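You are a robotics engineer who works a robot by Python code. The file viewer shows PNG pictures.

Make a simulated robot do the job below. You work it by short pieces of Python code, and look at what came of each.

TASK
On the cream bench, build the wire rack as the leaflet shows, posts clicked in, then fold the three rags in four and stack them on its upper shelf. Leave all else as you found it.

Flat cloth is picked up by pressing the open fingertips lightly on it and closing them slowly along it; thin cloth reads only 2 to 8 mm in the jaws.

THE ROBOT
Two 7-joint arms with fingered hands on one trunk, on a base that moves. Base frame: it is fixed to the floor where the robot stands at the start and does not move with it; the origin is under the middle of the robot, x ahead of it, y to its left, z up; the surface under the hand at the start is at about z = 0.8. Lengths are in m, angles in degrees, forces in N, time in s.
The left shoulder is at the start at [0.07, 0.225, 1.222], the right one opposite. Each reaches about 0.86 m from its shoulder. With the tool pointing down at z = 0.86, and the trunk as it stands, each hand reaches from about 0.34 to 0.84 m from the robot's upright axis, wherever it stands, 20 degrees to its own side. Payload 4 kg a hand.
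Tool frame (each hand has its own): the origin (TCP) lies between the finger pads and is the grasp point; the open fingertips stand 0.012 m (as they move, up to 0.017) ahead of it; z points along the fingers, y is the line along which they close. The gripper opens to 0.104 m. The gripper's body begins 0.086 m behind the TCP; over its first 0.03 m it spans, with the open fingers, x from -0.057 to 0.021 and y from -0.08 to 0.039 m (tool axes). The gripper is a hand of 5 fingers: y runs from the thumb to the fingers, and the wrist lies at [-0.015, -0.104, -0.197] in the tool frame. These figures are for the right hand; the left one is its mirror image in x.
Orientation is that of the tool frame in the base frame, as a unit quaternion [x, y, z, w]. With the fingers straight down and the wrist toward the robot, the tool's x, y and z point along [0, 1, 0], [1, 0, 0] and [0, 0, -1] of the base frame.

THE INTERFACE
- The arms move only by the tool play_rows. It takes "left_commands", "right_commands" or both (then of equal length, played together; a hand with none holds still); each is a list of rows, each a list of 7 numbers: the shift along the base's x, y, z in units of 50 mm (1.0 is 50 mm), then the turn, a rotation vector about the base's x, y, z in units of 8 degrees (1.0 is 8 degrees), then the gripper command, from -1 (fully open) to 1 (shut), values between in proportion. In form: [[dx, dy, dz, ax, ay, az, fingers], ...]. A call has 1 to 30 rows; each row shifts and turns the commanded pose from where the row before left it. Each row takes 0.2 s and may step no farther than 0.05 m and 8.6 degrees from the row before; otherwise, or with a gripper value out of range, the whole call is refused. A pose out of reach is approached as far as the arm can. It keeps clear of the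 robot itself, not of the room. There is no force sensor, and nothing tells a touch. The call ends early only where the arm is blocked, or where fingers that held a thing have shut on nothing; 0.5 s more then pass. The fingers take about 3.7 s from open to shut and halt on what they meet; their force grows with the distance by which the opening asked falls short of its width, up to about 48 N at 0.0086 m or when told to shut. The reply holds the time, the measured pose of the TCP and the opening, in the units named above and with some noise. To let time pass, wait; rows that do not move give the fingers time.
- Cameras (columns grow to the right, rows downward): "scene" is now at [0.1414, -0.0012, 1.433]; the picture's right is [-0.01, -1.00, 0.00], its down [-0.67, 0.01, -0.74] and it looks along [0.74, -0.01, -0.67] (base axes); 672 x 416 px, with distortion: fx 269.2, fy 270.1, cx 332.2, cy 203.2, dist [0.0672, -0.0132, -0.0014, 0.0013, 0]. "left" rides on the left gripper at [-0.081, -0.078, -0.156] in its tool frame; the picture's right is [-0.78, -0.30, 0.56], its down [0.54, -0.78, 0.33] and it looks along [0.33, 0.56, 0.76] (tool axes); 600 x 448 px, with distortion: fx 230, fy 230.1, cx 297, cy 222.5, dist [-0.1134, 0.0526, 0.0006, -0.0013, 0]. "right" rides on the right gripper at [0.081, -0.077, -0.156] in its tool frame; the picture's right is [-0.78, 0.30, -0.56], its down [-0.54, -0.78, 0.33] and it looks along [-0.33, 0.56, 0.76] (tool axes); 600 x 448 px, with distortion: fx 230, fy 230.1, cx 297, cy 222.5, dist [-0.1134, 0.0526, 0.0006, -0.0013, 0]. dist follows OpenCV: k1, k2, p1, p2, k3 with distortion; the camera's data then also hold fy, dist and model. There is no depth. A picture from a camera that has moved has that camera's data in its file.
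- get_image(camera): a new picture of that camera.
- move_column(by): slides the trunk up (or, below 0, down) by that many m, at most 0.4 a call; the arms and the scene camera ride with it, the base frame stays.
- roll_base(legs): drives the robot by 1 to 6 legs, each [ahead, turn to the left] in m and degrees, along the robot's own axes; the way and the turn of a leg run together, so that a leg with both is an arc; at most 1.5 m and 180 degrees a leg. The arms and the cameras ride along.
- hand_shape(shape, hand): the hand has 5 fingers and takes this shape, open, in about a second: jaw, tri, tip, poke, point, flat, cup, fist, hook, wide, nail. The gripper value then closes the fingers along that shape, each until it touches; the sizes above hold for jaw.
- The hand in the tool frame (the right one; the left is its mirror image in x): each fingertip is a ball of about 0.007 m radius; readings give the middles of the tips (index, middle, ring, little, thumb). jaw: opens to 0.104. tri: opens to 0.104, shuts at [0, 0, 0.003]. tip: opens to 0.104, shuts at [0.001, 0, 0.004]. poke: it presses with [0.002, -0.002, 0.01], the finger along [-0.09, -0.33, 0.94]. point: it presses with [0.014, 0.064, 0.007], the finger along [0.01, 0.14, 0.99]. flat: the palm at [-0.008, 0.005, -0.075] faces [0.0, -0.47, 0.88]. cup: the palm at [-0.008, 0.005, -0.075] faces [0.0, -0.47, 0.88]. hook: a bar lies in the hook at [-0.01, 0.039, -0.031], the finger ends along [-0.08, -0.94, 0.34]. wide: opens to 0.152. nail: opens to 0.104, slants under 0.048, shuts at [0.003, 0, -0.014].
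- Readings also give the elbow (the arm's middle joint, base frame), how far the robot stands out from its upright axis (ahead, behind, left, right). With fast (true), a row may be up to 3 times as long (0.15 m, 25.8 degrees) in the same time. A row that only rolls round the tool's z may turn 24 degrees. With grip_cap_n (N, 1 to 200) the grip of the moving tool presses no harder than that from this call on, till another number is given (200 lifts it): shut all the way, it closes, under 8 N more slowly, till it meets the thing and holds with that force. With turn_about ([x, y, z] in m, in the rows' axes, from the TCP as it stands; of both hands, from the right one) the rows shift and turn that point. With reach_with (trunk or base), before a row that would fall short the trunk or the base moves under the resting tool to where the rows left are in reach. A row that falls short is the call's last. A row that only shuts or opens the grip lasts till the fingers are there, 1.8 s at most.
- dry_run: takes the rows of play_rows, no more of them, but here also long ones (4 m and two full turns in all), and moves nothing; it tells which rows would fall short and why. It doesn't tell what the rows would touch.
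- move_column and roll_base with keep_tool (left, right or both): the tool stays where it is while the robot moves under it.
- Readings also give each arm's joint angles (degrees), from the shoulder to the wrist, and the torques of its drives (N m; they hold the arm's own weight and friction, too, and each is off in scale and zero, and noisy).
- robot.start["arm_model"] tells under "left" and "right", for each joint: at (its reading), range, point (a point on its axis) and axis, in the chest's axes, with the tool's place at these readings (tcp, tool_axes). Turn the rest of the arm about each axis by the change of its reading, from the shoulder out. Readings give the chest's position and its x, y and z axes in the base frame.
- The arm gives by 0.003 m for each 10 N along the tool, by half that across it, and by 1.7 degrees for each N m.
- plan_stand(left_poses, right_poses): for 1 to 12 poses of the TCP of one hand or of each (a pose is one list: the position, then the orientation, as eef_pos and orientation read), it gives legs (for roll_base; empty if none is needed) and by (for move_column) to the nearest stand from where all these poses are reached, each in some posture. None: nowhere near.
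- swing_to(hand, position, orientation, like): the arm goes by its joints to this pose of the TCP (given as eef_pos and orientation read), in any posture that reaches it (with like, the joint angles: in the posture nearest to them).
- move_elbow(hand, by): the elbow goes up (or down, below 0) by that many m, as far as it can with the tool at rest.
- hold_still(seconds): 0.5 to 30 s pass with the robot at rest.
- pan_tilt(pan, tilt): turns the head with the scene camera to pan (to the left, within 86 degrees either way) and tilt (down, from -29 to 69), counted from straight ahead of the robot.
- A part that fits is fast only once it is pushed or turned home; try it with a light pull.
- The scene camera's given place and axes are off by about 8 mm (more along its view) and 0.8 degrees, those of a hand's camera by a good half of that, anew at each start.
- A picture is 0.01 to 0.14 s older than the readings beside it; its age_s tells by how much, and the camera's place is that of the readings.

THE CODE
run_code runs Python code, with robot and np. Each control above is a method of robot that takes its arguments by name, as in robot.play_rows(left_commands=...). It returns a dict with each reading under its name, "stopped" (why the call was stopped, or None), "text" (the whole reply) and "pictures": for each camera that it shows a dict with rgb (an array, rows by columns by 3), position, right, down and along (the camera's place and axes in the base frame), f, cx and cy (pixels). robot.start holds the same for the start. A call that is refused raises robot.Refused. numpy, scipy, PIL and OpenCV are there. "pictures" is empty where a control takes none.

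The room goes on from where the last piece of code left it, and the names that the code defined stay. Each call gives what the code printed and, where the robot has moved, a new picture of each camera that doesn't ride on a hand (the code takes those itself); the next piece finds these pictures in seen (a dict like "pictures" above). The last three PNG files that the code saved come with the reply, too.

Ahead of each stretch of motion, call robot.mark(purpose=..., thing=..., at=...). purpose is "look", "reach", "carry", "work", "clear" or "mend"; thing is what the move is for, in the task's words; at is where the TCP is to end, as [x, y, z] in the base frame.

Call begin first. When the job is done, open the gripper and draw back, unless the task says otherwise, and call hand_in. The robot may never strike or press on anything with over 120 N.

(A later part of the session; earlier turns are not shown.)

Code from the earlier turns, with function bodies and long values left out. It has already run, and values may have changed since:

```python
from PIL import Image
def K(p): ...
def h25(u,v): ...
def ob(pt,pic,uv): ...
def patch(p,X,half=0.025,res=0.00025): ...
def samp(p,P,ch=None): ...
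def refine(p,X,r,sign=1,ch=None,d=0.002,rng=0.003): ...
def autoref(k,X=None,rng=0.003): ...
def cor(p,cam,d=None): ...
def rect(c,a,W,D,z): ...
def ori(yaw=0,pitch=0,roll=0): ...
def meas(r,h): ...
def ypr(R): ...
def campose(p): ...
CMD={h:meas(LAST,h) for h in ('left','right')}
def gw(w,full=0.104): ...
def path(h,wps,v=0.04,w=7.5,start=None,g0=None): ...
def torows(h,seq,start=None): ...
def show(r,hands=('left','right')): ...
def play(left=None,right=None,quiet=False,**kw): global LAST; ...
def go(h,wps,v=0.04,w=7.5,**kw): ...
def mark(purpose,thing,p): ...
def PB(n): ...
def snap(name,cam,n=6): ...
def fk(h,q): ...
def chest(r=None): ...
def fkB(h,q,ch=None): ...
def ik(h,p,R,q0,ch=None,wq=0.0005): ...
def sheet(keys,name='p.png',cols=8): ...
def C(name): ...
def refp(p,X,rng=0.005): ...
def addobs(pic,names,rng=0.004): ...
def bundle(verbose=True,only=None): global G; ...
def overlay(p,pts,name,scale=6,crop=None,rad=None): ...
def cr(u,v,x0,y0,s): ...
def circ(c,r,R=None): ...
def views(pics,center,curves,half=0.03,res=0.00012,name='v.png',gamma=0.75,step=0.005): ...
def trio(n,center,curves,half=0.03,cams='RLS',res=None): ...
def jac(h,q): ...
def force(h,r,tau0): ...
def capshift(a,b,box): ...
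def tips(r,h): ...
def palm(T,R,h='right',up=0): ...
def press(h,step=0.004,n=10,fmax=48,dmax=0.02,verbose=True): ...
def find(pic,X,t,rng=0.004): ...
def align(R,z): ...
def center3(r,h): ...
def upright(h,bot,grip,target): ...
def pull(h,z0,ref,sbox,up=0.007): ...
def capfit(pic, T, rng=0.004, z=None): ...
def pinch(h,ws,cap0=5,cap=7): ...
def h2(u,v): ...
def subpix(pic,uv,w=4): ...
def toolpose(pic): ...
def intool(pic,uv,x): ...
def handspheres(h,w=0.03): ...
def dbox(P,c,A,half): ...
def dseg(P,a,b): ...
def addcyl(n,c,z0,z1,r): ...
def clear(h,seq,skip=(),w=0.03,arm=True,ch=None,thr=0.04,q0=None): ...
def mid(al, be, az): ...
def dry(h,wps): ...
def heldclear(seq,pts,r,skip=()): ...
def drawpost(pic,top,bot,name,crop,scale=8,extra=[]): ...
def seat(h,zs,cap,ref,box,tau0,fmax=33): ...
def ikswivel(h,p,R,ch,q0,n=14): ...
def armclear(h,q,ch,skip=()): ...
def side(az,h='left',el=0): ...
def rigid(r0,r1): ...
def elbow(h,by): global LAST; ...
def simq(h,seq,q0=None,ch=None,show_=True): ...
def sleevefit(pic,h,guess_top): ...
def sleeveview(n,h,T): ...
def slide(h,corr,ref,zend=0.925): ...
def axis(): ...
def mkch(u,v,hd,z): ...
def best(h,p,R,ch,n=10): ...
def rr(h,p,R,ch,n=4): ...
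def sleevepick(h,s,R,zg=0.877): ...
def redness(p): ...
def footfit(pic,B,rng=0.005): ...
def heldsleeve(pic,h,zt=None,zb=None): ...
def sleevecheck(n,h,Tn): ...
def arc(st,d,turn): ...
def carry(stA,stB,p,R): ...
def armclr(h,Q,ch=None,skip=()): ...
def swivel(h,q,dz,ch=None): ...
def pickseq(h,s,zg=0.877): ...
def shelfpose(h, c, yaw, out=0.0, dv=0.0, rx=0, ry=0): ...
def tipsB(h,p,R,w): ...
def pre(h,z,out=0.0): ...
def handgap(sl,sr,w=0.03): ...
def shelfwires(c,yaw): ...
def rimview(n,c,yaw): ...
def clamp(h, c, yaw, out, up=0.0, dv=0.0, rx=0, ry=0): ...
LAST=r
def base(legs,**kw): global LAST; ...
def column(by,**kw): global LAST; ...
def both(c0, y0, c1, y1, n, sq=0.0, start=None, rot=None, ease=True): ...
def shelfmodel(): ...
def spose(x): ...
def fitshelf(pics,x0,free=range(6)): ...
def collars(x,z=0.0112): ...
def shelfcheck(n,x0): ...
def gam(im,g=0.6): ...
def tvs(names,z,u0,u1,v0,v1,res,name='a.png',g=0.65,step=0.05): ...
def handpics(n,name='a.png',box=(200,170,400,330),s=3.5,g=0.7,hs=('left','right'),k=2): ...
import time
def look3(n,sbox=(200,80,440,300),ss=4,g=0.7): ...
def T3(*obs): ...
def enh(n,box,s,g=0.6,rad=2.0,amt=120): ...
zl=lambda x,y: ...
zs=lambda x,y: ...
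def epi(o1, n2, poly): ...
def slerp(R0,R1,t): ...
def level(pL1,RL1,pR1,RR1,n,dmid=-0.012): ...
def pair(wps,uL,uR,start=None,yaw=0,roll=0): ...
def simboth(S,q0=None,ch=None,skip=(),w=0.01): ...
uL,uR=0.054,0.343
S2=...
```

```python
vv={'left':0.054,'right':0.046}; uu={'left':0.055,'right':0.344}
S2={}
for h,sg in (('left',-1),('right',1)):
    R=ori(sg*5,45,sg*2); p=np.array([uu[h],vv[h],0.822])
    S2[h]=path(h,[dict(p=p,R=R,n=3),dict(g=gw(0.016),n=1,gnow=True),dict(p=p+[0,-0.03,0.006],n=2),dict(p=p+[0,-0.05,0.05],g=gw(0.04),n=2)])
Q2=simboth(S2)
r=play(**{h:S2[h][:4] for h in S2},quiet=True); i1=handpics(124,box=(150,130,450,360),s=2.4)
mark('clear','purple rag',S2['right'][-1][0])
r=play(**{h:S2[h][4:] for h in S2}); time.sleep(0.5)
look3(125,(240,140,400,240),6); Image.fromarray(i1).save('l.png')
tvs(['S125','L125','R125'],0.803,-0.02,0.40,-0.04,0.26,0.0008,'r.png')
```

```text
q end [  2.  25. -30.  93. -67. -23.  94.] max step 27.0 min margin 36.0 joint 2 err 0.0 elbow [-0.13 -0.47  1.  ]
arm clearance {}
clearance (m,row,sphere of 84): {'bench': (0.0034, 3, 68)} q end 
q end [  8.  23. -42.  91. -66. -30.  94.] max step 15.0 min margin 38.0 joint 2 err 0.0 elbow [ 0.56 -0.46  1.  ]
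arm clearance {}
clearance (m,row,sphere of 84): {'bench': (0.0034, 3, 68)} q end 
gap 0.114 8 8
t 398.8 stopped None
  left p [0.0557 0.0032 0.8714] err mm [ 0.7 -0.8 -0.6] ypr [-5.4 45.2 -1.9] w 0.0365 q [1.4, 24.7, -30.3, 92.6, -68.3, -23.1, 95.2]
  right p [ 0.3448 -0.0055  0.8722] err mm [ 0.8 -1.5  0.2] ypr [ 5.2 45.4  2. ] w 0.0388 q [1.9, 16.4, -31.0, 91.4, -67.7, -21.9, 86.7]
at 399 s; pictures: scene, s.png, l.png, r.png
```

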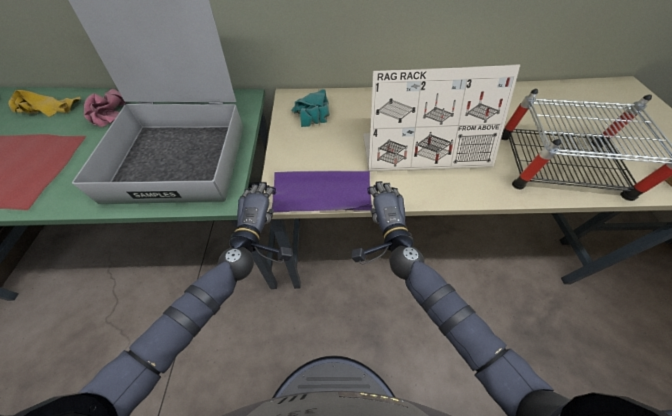

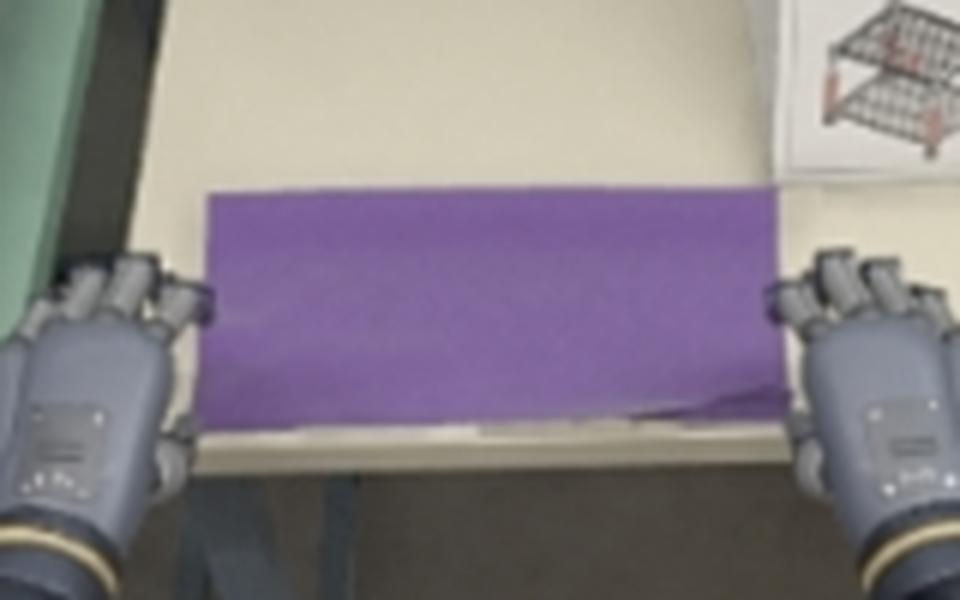

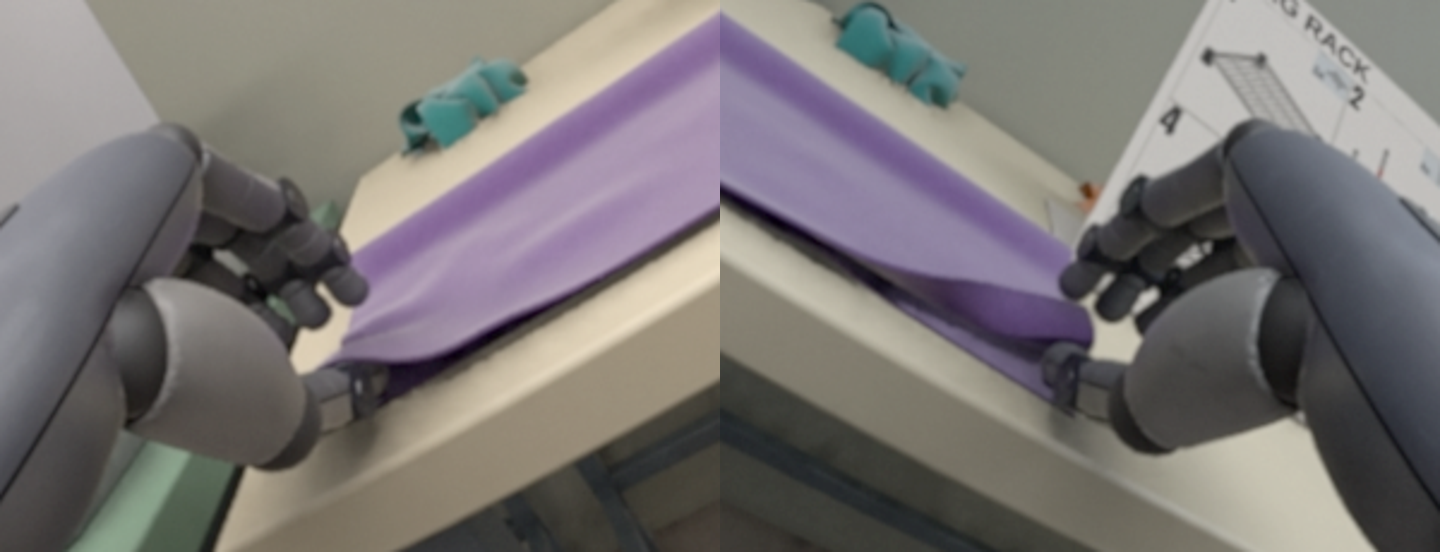

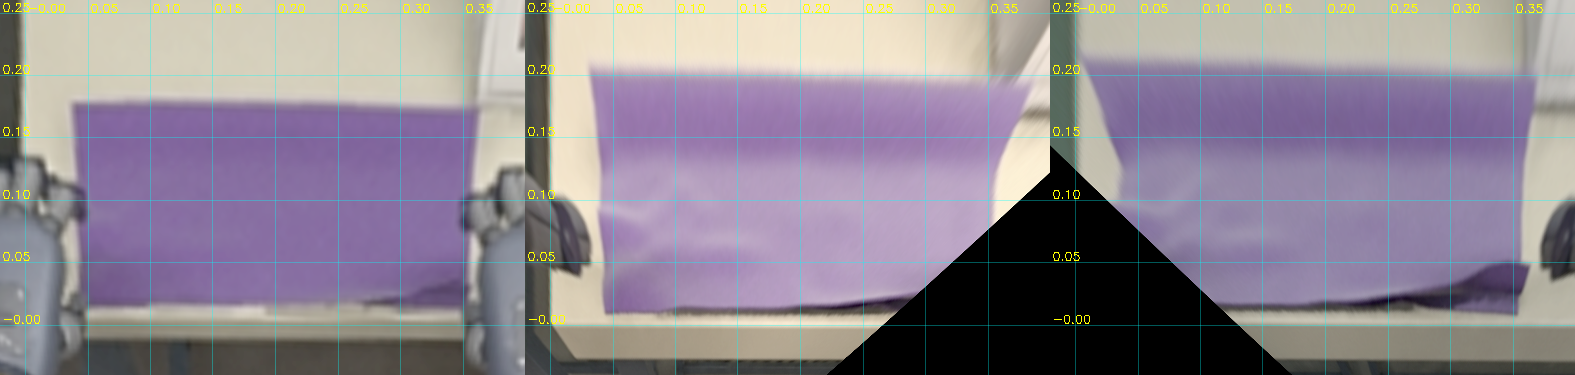

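```python
def fingerpose(h,F,R,w):
    # TCP such that the mean of index and middle tip centres is at F
    sg=-1 if h=='left' else 1; return np.array(F)-R.apply([-0.0025*sg,w/2+0.007,0.004])
st=(*axis(),LAST['chest position'][2]); stB=(*arc(st,0.19,1.5),st[3]); chB=mkch(*stB); print(stB)
RLs=ori(-10,40); pLs=fingerpose('left',[0.061,0.034,0.812],RLs,0.025); RRs=ori(45,4); pRs=np.array([0.060,0.150,0.812]); print(pLs)
pre_={'left':(pLs+[0,-0.005,0.05],RLs),'right':(pRs+[0.005,0,0.07],RRs)}
S={}
for h in pre_:
    p,R=carry(stB,st,*pre_[h]); S[h]=path(h,[dict(p=p,R=R,g=gw(0.025 if h=='left' else 0.045),n=9)])
Q=simboth(S,w=0.04)
S_={h:path(h,[dict(p=(pLs if h=='left' else pRs),n=3)],start=pre_[h]) for h in S}; simboth(S_,Q,chB,skip=('bench',),w=0.04);
```

```text
(np.float64(0.21617296797536945), np.float64(-0.38464471586895843), np.float64(0.0), 1.3037)
[0.0604 0.0163 0.8025]
q end [-24.  33. -32. 113. -79. -29.  99.] max step 3.0 min margin 31.0 joint 4 err 0.0 elbow [-0.18 -0.6   1.04]
arm clearance {}
clearance (m,row,sphere of 84): {} q end 
q end [ 47.   1. -71.  72.  28. -52.  24.] max step 17.0 min margin 24.0 joint 2 err 0.0 elbow [ 0.44 -0.27  1.08]
arm clearance {}
clearance (m,row,sphere of 84): {} q end 
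gap 0.067 9 9
q end [-20.  32. -36. 101. -93. -31. 115.] max step 6.0 min margin 35.0 joint 4 err 0.0 elbow [-0.17 -0.4   1.03]
arm clearance {}
clearance (m,row,sphere of 84): {} q end 
q end [ 43.  -3. -74.  61.  26. -42.  23.] max step 5.0 min margin 20.0 joint 2 err 0.0 elbow [ 0.41 -0.08  1.07]
arm clearance {}
clearance (m,row,sphere of 84): {} q end 
gap 0.059 3 3
at 399 s; pictures: none, as the robot has not moved
```

```python
RLs=ori(-8,35); pLs=fingerpose('left',[0.060,0.036,0.812],RLs,0.042)
pre_={'left':(pLs+[0,-0.012,0.06],RLs),'right':(pRs+[0.005,0,0.07],RRs)}
S={}
for h in pre_:
    p,R=carry(stB,st,*pre_[h]); S[h]=path(h,[dict(p=p,R=R,g=gw(0.042 if h=='left' else 0.045),n=10)])
mark('reach','purple rag',pLs)
r=play(**S); base([[0.19,1.5]])
look3(126,(230,180,420,310),5)
tvs(['S126','L126','R126'],0.804,-0.01,0.2,-0.02,0.21,0.0004,'s.png')
```

```text
t 401.3 stopped None
  left p [ 0.0687 -0.1888  0.8594] err mm [ 2.1 -1.5  0.2] ypr [-9.9 35.   0.2] w 0.0395 q [-24.2, 35.7, -34.5, 118.1, -64.2, -35.1, 86.0]
  right p [ 0.0777 -0.0376  0.8821] err mm [ 1.2 -1.4  0.1] ypr [43.7  4.1  0.1] w 0.0433 q [47.5, 1.4, -72.4, 73.0, 28.8, -51.7, 25.2]
t 403.3 stopped None
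left B [ 0.0621 -0.0002  0.8584] w 0.0395 q [-24.1, 35.7, -34.5, 118.0, -64.2, -35.0, 86.1] elb [-0.1873 -0.4121  1.047 ]
right B [0.0678 0.1508 0.8813] w 0.0433 q [47.4, 1.5, -72.4, 73.1, 28.7, -51.6, 25.3] elb [ 0.4363 -0.0699  1.085 ]
base [ 0.222  -0.3863] hd -0.19999999999999574 chest z 1.3041
at 403 s; pictures: scene, l.png, r.png, s.png
```

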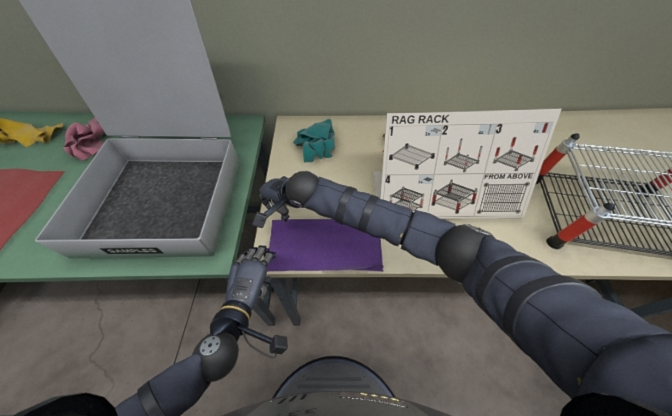

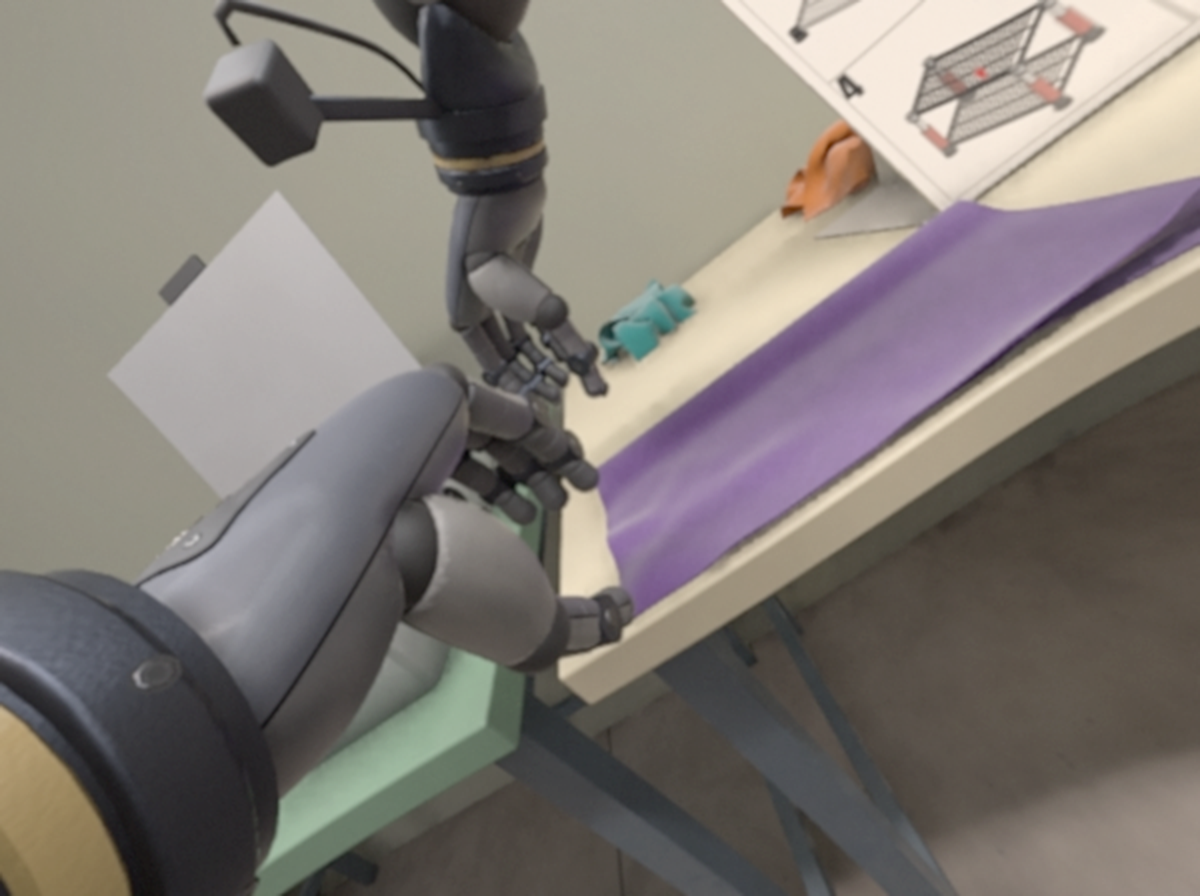

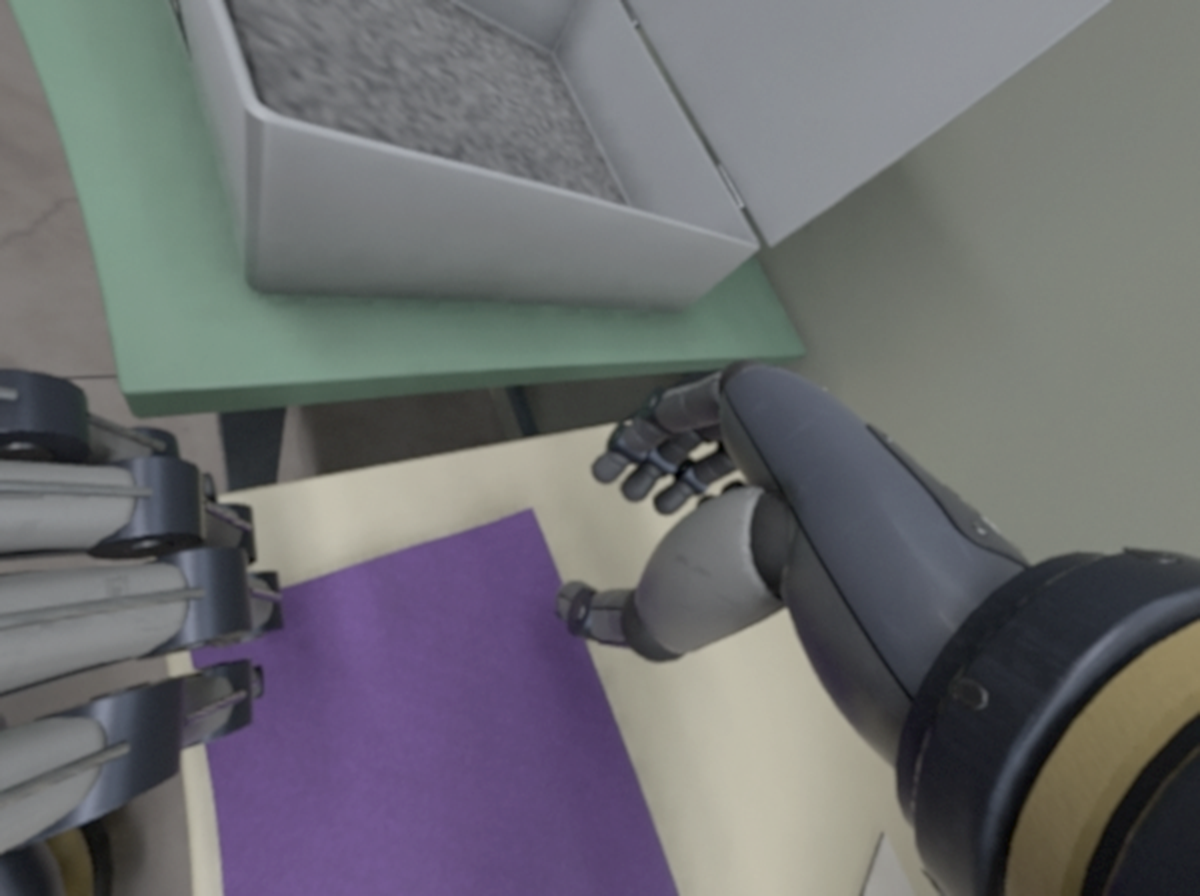

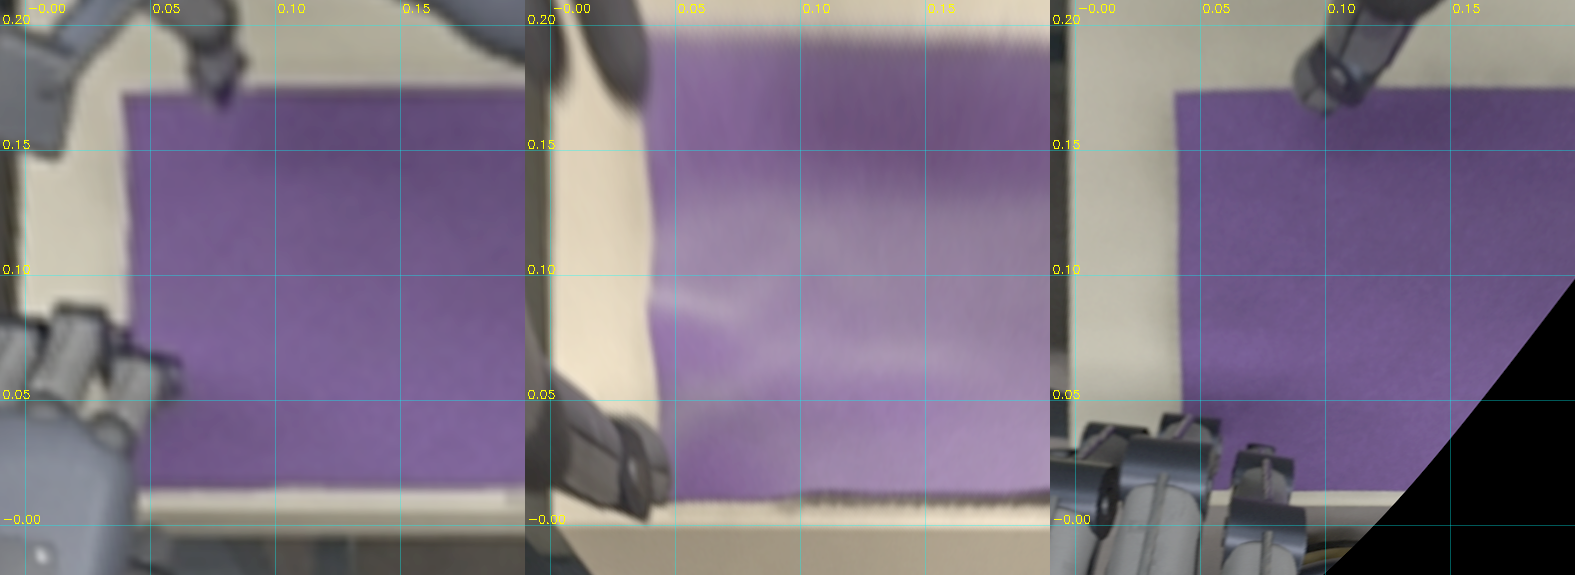

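```python
for h in CMD:
    e=meas(LAST,h)[0]-CMD[h][0]; print(h,e)
CMD['left']=(CMD['left'][0]+[0.001,-0.001,0],CMD['left'][1]); CMD['right']=(CMD['right'][0]+[0.0007,-0.001,0],CMD['right'][1])
fp=lambda v,z,w,u=0.061:dict(p=fingerpose('left',[u,v,z],RLs,w),R=RLs,g=gw(w))
r=go('left',[dict(fp(0.047,0.84,0.057),n=3),dict(fp(0.047,0.818,0.057),n=1),dict(fp(0.047,0.8085,0.057),n=2)]); print(tips(r,'left'))
i1=enh(snap('L127','left',2) and 'L127',(230,190,420,370),3.6,amt=80)
r=go('left',[dict(fp(0.014,0.8085,0.036),n=6)]); print(tips(r,'left'))
i2=enh(snap('L128','left',2) and 'L128',(230,190,420,370),3.6,amt=80); Image.fromarray(np.hstack([i1,i2])).save('l.png')
snap('R128','right',2); snap('S128','scene',3); tvs(['S128','R128'],0.804,-0.01,0.37,-0.06,0.21,0.0005,'s.png')
```

```text
left [ 0.0022 -0.0016 -0.0008]
right [ 0.0014 -0.0019 -0.0007]
t 404.7 stopped None
  left p [0.0602 0.0144 0.7917] err mm [ 1.1 -1.2  0.3] ypr [-8.6 35.1 -0. ] w 0.0562 q [-20.8, 29.2, -33.6, 102.2, -80.2, -28.3, 101.8]
[[-6.3, 35.9, 4.4], [10.7, 35.5, 4.4], [0.1, -36.6, 2.2]]
t 406.4 stopped None
  left p [ 0.0619 -0.0108  0.7975] err mm [ 1.6 -1.9  0.1] ypr [-8.4 35.1  0.1] w 0.0353 q [-24.2, 30.8, -34.6, 105.3, -82.4, -30.8, 103.1]
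[[-6.6, 24.9, 4.2], [11.6, 26.5, 3.3], [-0.7, -20.6, 1.9]]
at 406 s; pictures: scene, l.png, s.png
```

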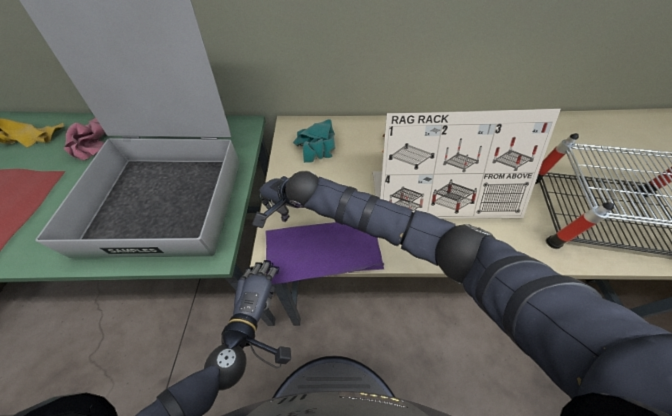

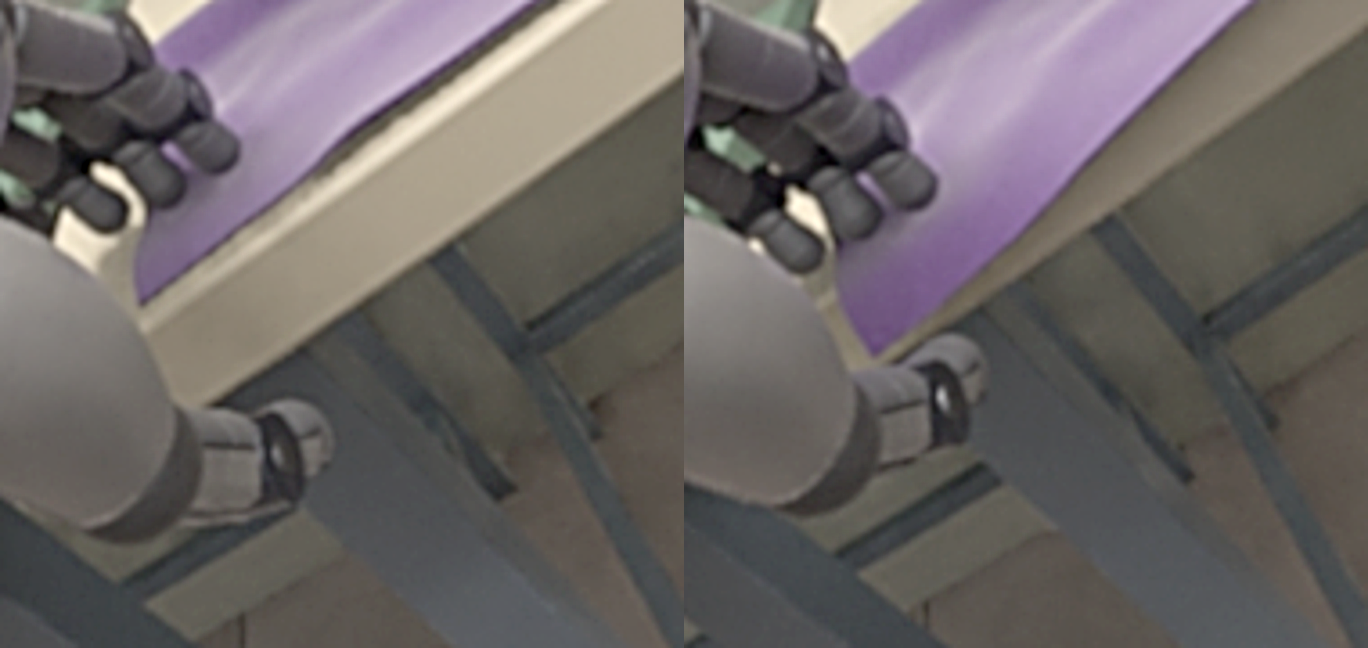

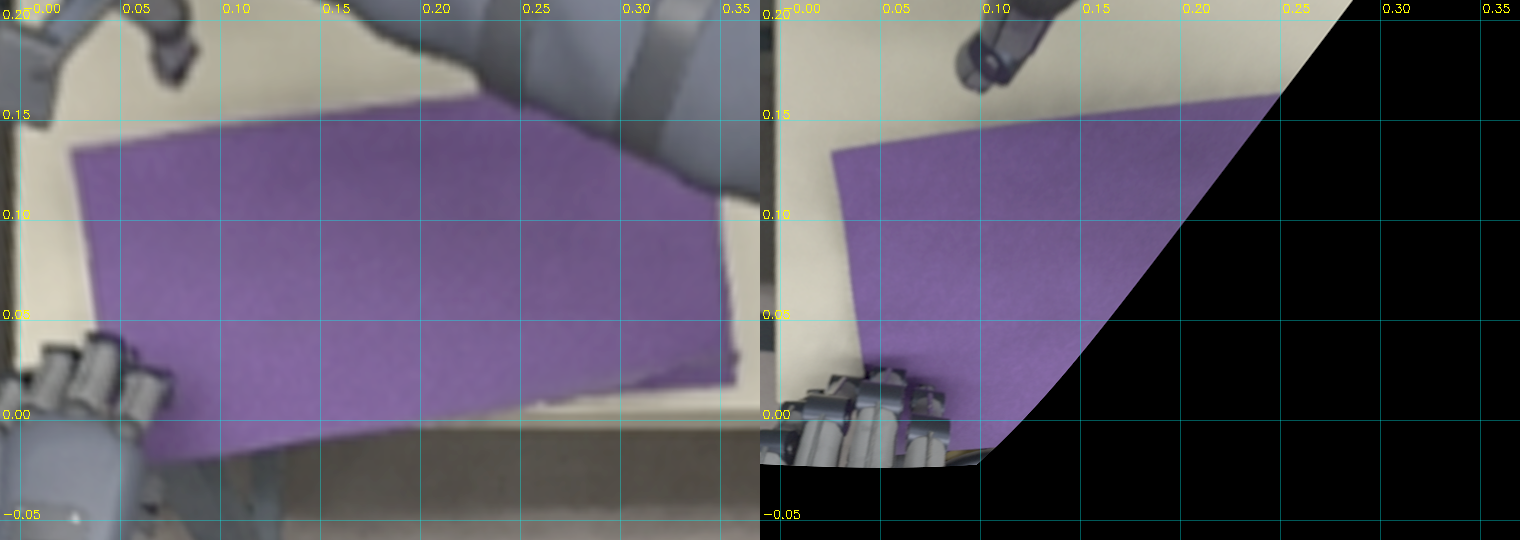

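```python
SL=path('left',[dict(fp(0.008,0.8095,0.014),n=5),dict(p=fingerpose('left',[0.061,0.005,0.8115],RLs,0.002),g=1,n=3),dict(n=2)])
RRs=ori(28,3); cR=np.array([0.027,0.134,0]); eu=np.array([0.992,0.125,0]); ev=np.array([-0.125,0.992,0])
pRs=cR+0.017*eu-0.014*ev+[0,0,0.8095]; print(pRs,tipsB('right',pRs,RRs,0.045).round(3))
SR=path('right',[dict(p=pRs+[0,0,0.035],R=RRs,n=5),dict(p=pRs+[0,0,0.012],n=3),dict(p=pRs,n=2)])
simboth({'left':SL,'right':SR},skip=('bench',),w=0.04)
r=play(left=SL,right=SR,grip_cap_n=20); print([tips(r,h) for h in CMD])
handpics(129,box=(200,170,400,330))
```

```text
[0.0456 0.1222 0.8095] [[0.026 0.146 0.807]
 [0.041 0.154 0.807]
 [0.055 0.162 0.811]
 [0.06  0.095 0.805]]
q end [-24.  31. -34. 108. -77. -31.  98.] max step 1.0 min margin 36.0 joint 4 err 0.0 elbow [-0.16 -0.42  1.03]
arm clearance {}
clearance (m,row,sphere of 84): {} q end 
q end [ 38.  -7. -73.  62.   6. -53.  48.] max step 5.0 min margin 16.0 joint 2 err 0.0 elbow [ 0.39 -0.11  1.05]
arm clearance {}
clearance (m,row,sphere of 84): {} q end 
gap 0.034 10 10
t 409.0 stopped None
  left p [ 0.064  -0.0068  0.8104] err mm [ 1.7 -2.7  0.2] ypr [-8.4 35.   0. ] w 0.0087 q [-24.2, 31.0, -34.1, 107.8, -77.8, -30.8, 98.2]
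  right p [0.0455 0.1201 0.8142] err mm [-0.1 -2.2  4.7] ypr [28.4  2.9 -0. ] w 0.0448 q [46.4, -5.7, -85.9, 63.7, 13.3, -52.7, 58.3]
[[[-6.9, 11.4, 4.0], [11.2, 9.8, 3.2], [-2.7, -0.9, -1.8]], [[6.4, 28.5, 4.2], [-11.1, 29.2, 4.0], [-1.3, -30.3, 3.9]]]
at 409 s; pictures: scene, a.png
```

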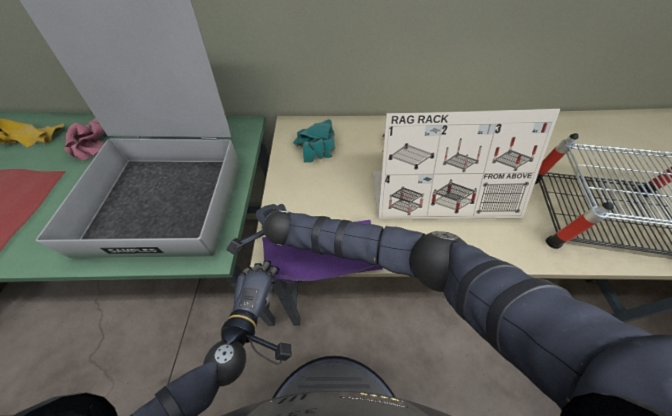

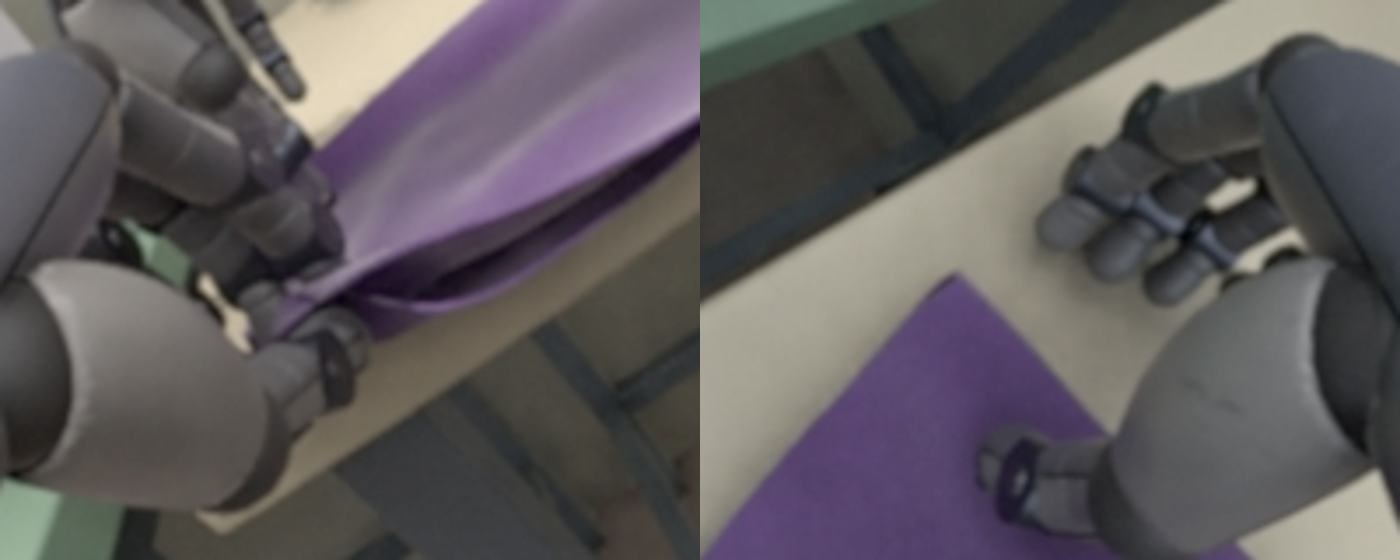

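```python
p0=CMD['right'][0]
r=go('right',[dict(p=p0+[0.002,0,0.002],g=gw(0.04),n=1),dict(g=1,n=8),dict(n=1)]); print(tips(r,'right'))
i1=handpics(130,box=(200,170,400,330))
mark('work','purple rag',[0.1,0.1,1.15])
S={'left':path('left',[dict(p=CMD['left'][0]+[0,0,0.015],n=1),dict(p=CMD['left'][0]+[0.0,0,0.06],n=3)]),'right':path('right',[dict(p=CMD['right'][0]+[0,0,0.015],n=1),dict(p=CMD['right'][0]+[0.003,0,0.06],n=3)])}
r=play(**S); print([tips(r,h) for h in CMD]); i2=handpics(131,box=(170,140,430,348),s=700/260)
Image.fromarray(np.vstack([i1[:,:1398],i2[:,:1398]])).save('a.png')
```

```text
t 412.8 stopped None
  right p [0.0482 0.119  0.813 ] err mm [ 0.6 -3.3  1.5] ypr [28.4  3.  -0.2] w 0.0061 q [46.1, -5.1, -85.9, 64.5, 12.7, -52.8, 58.5]
[[5.2, 10.4, 3.6], [-10.9, 7.6, 2.0], [0.8, -5.4, 1.2]]
t 414.3 stopped None
  left p [ 0.0638 -0.0065  0.8697] err mm [ 1.6 -2.4 -0.5] ypr [-8.4 35.   0. ] w 0.0042 q [-25.6, 35.7, -33.6, 120.6, -62.4, -35.5, 83.2]
  right p [0.052  0.1195 0.8713] err mm [ 1.4 -2.8 -0.2] ypr [28.3  3.1 -0. ] w 0.0049 q [52.7, -1.9, -87.1, 75.2, 18.7, -60.8, 60.2]
[[[-7.0, 11.8, 4.8], [10.9, 8.8, 3.2], [-1.8, -0.3, 0.1]], [[8.2, 8.9, 3.3], [-9.6, 7.2, 2.3], [1.4, -4.3, 1.1]]]
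at 414 s; pictures: scene, a.png
```

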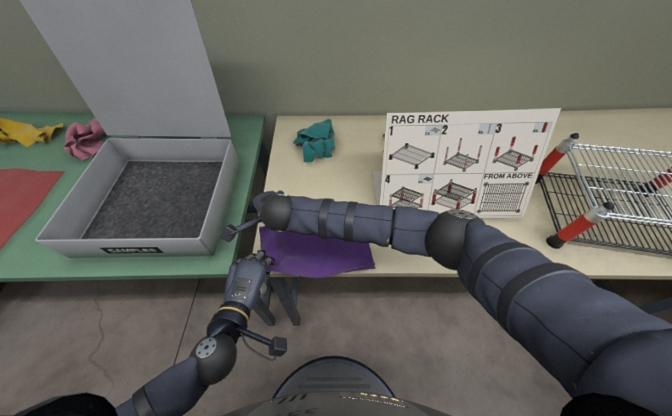

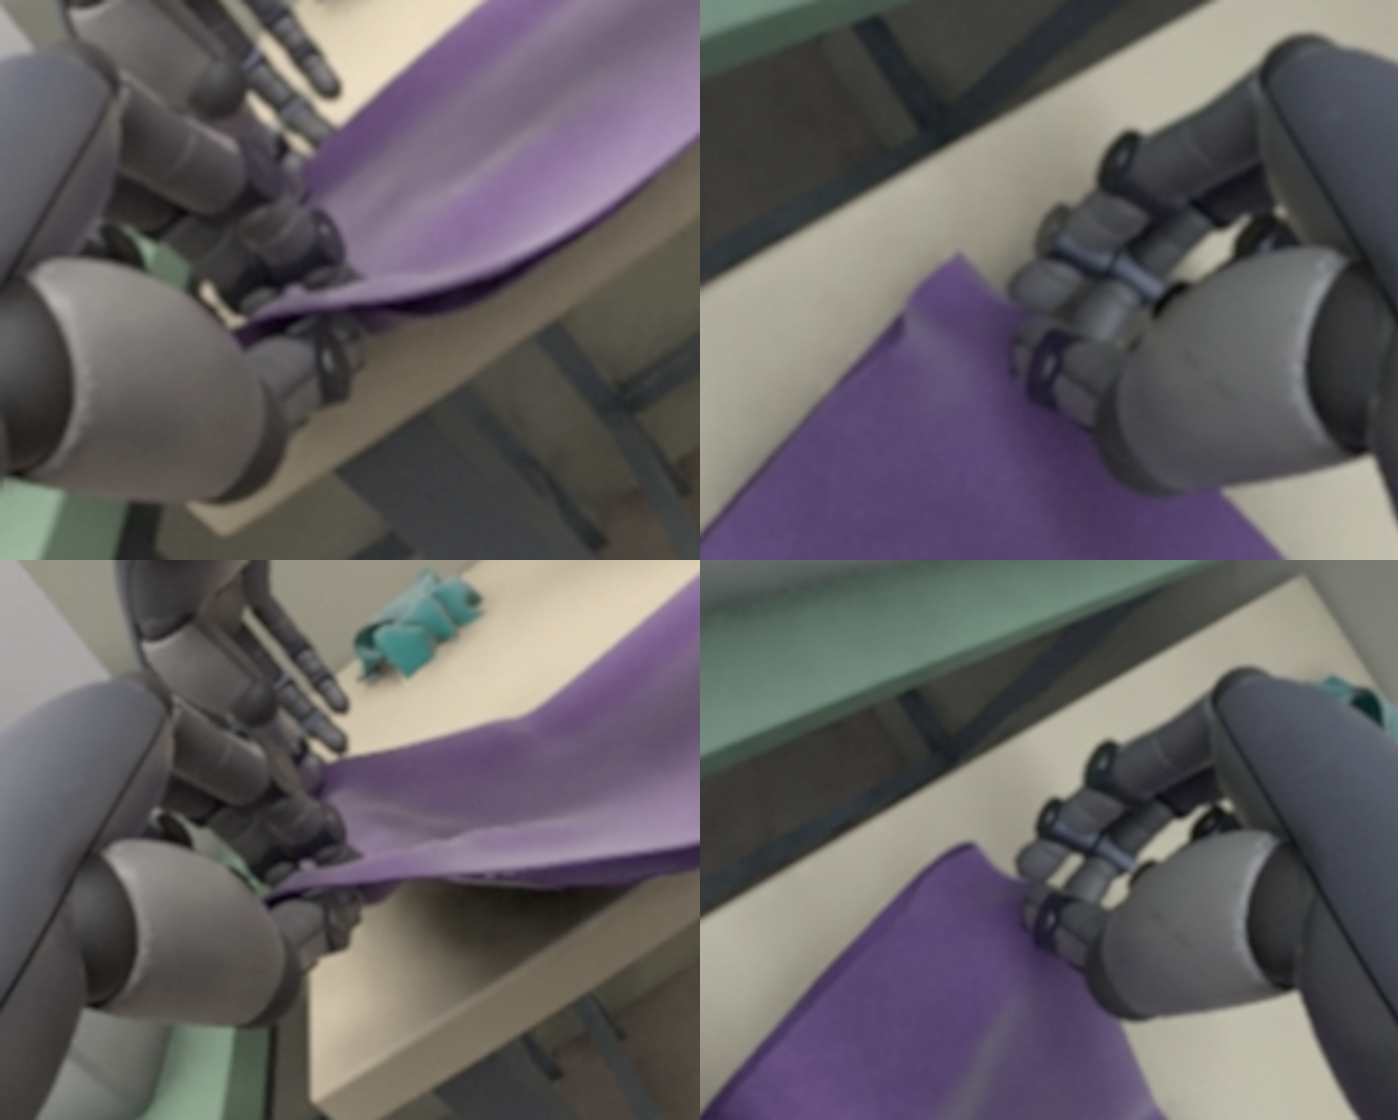

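```python
for h,d in (('left',[0.001,-0.002,0]),('right',[0.001,-0.0025,0])): CMD[h]=(CMD[h][0]+d,CMD[h][1])
def two(wps,start=None):
    # wps: list of (pL,RL,pR,RR,n)
    return {'left':path('left',[dict(p=w[0],R=w[1],n=w[4]) for w in wps],start=None if start is None else start['left'][:2]),'right':path('right',[dict(p=w[2],R=w[3],n=w[4]) for w in wps],start=None if start is None else start['right'][:2])}
S=two([([0.14,0.012,0.98],ori(-28,32),[0.135,0.137,0.98],ori(42,10),5),([0.30,0.05,1.14],ori(-50,30),[0.30,0.174,1.14],ori(55,20),7)])
Q=simboth(S); print(handgap(S['left'],S['right'],0.005))
```

```text
q end [ 46.  23. -56. 132.  26. -67.  34.] max step 9.0 min margin 4.0 joint 4 err 0.0 elbow [-0.12 -0.09  1.09]
arm clearance {}
clearance (m,row,sphere of 84): {} q end 
q end [ 76.  50. -75. 108.  82. -40.   2.] max step 10.0 min margin 26.0 joint 2 err 0.0 elbow [ 0.69 -0.1   1.26]
arm clearance {}
clearance (m,row,sphere of 84): {} q end 
gap 0.027 12 12
[0.04  0.037 0.034 0.031 0.028 0.027 0.028 0.03  0.033 0.036 0.041 0.046]
at 414 s; pictures: none, as the robot has not moved
```

```python
mark('carry','purple rag',[1.18,0.2,1.25])
r=play(**S); print([tips(r,h) for h in CMD])
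column(0.13); time.sleep(1.5)
look3(132,(230,80,480,300),4)
```

```text
t 417.2 stopped None
  left p [0.3018 0.0498 1.1405] err mm [ 1.8 -0.2  0.5] ypr [-50.5  29.7   0.2] w 0.0042 q [45.9, 23.1, -56.3, 131.6, 26.0, -67.4, 33.7]
  right p [0.3018 0.1737 1.1401] err mm [ 1.8 -0.3  0.1] ypr [55.4 20.4  0. ] w 0.0023 q [78.4, 50.9, -77.9, 108.1, 83.1, -37.8, 1.0]
[[[-6.8, 11.4, 5.4], [10.9, 8.8, 3.2], [-1.8, -0.3, 0.1]], [[7.6, 9.2, 4.4], [-10.1, 5.1, 2.0], [-1.1, -2.1, 0.0]]]
t 419.4 stopped None
left B [0.3003 0.0507 1.2694] w 0.0042 q [45.8, 23.2, -56.4, 131.5, 25.8, -67.1, 33.8] elb [-0.1172 -0.0852  1.2251]
right B [0.3006 0.1744 1.2697] w 0.0023 q [78.8, 50.9, -78.3, 107.9, 83.4, -37.7, 0.8] elb [ 0.691  -0.0981  1.394 ]
base [ 0.222  -0.3863] hd -0.19999999999999574 chest z 1.4333
at 421 s; pictures: scene, s.png, l.png, r.png
```

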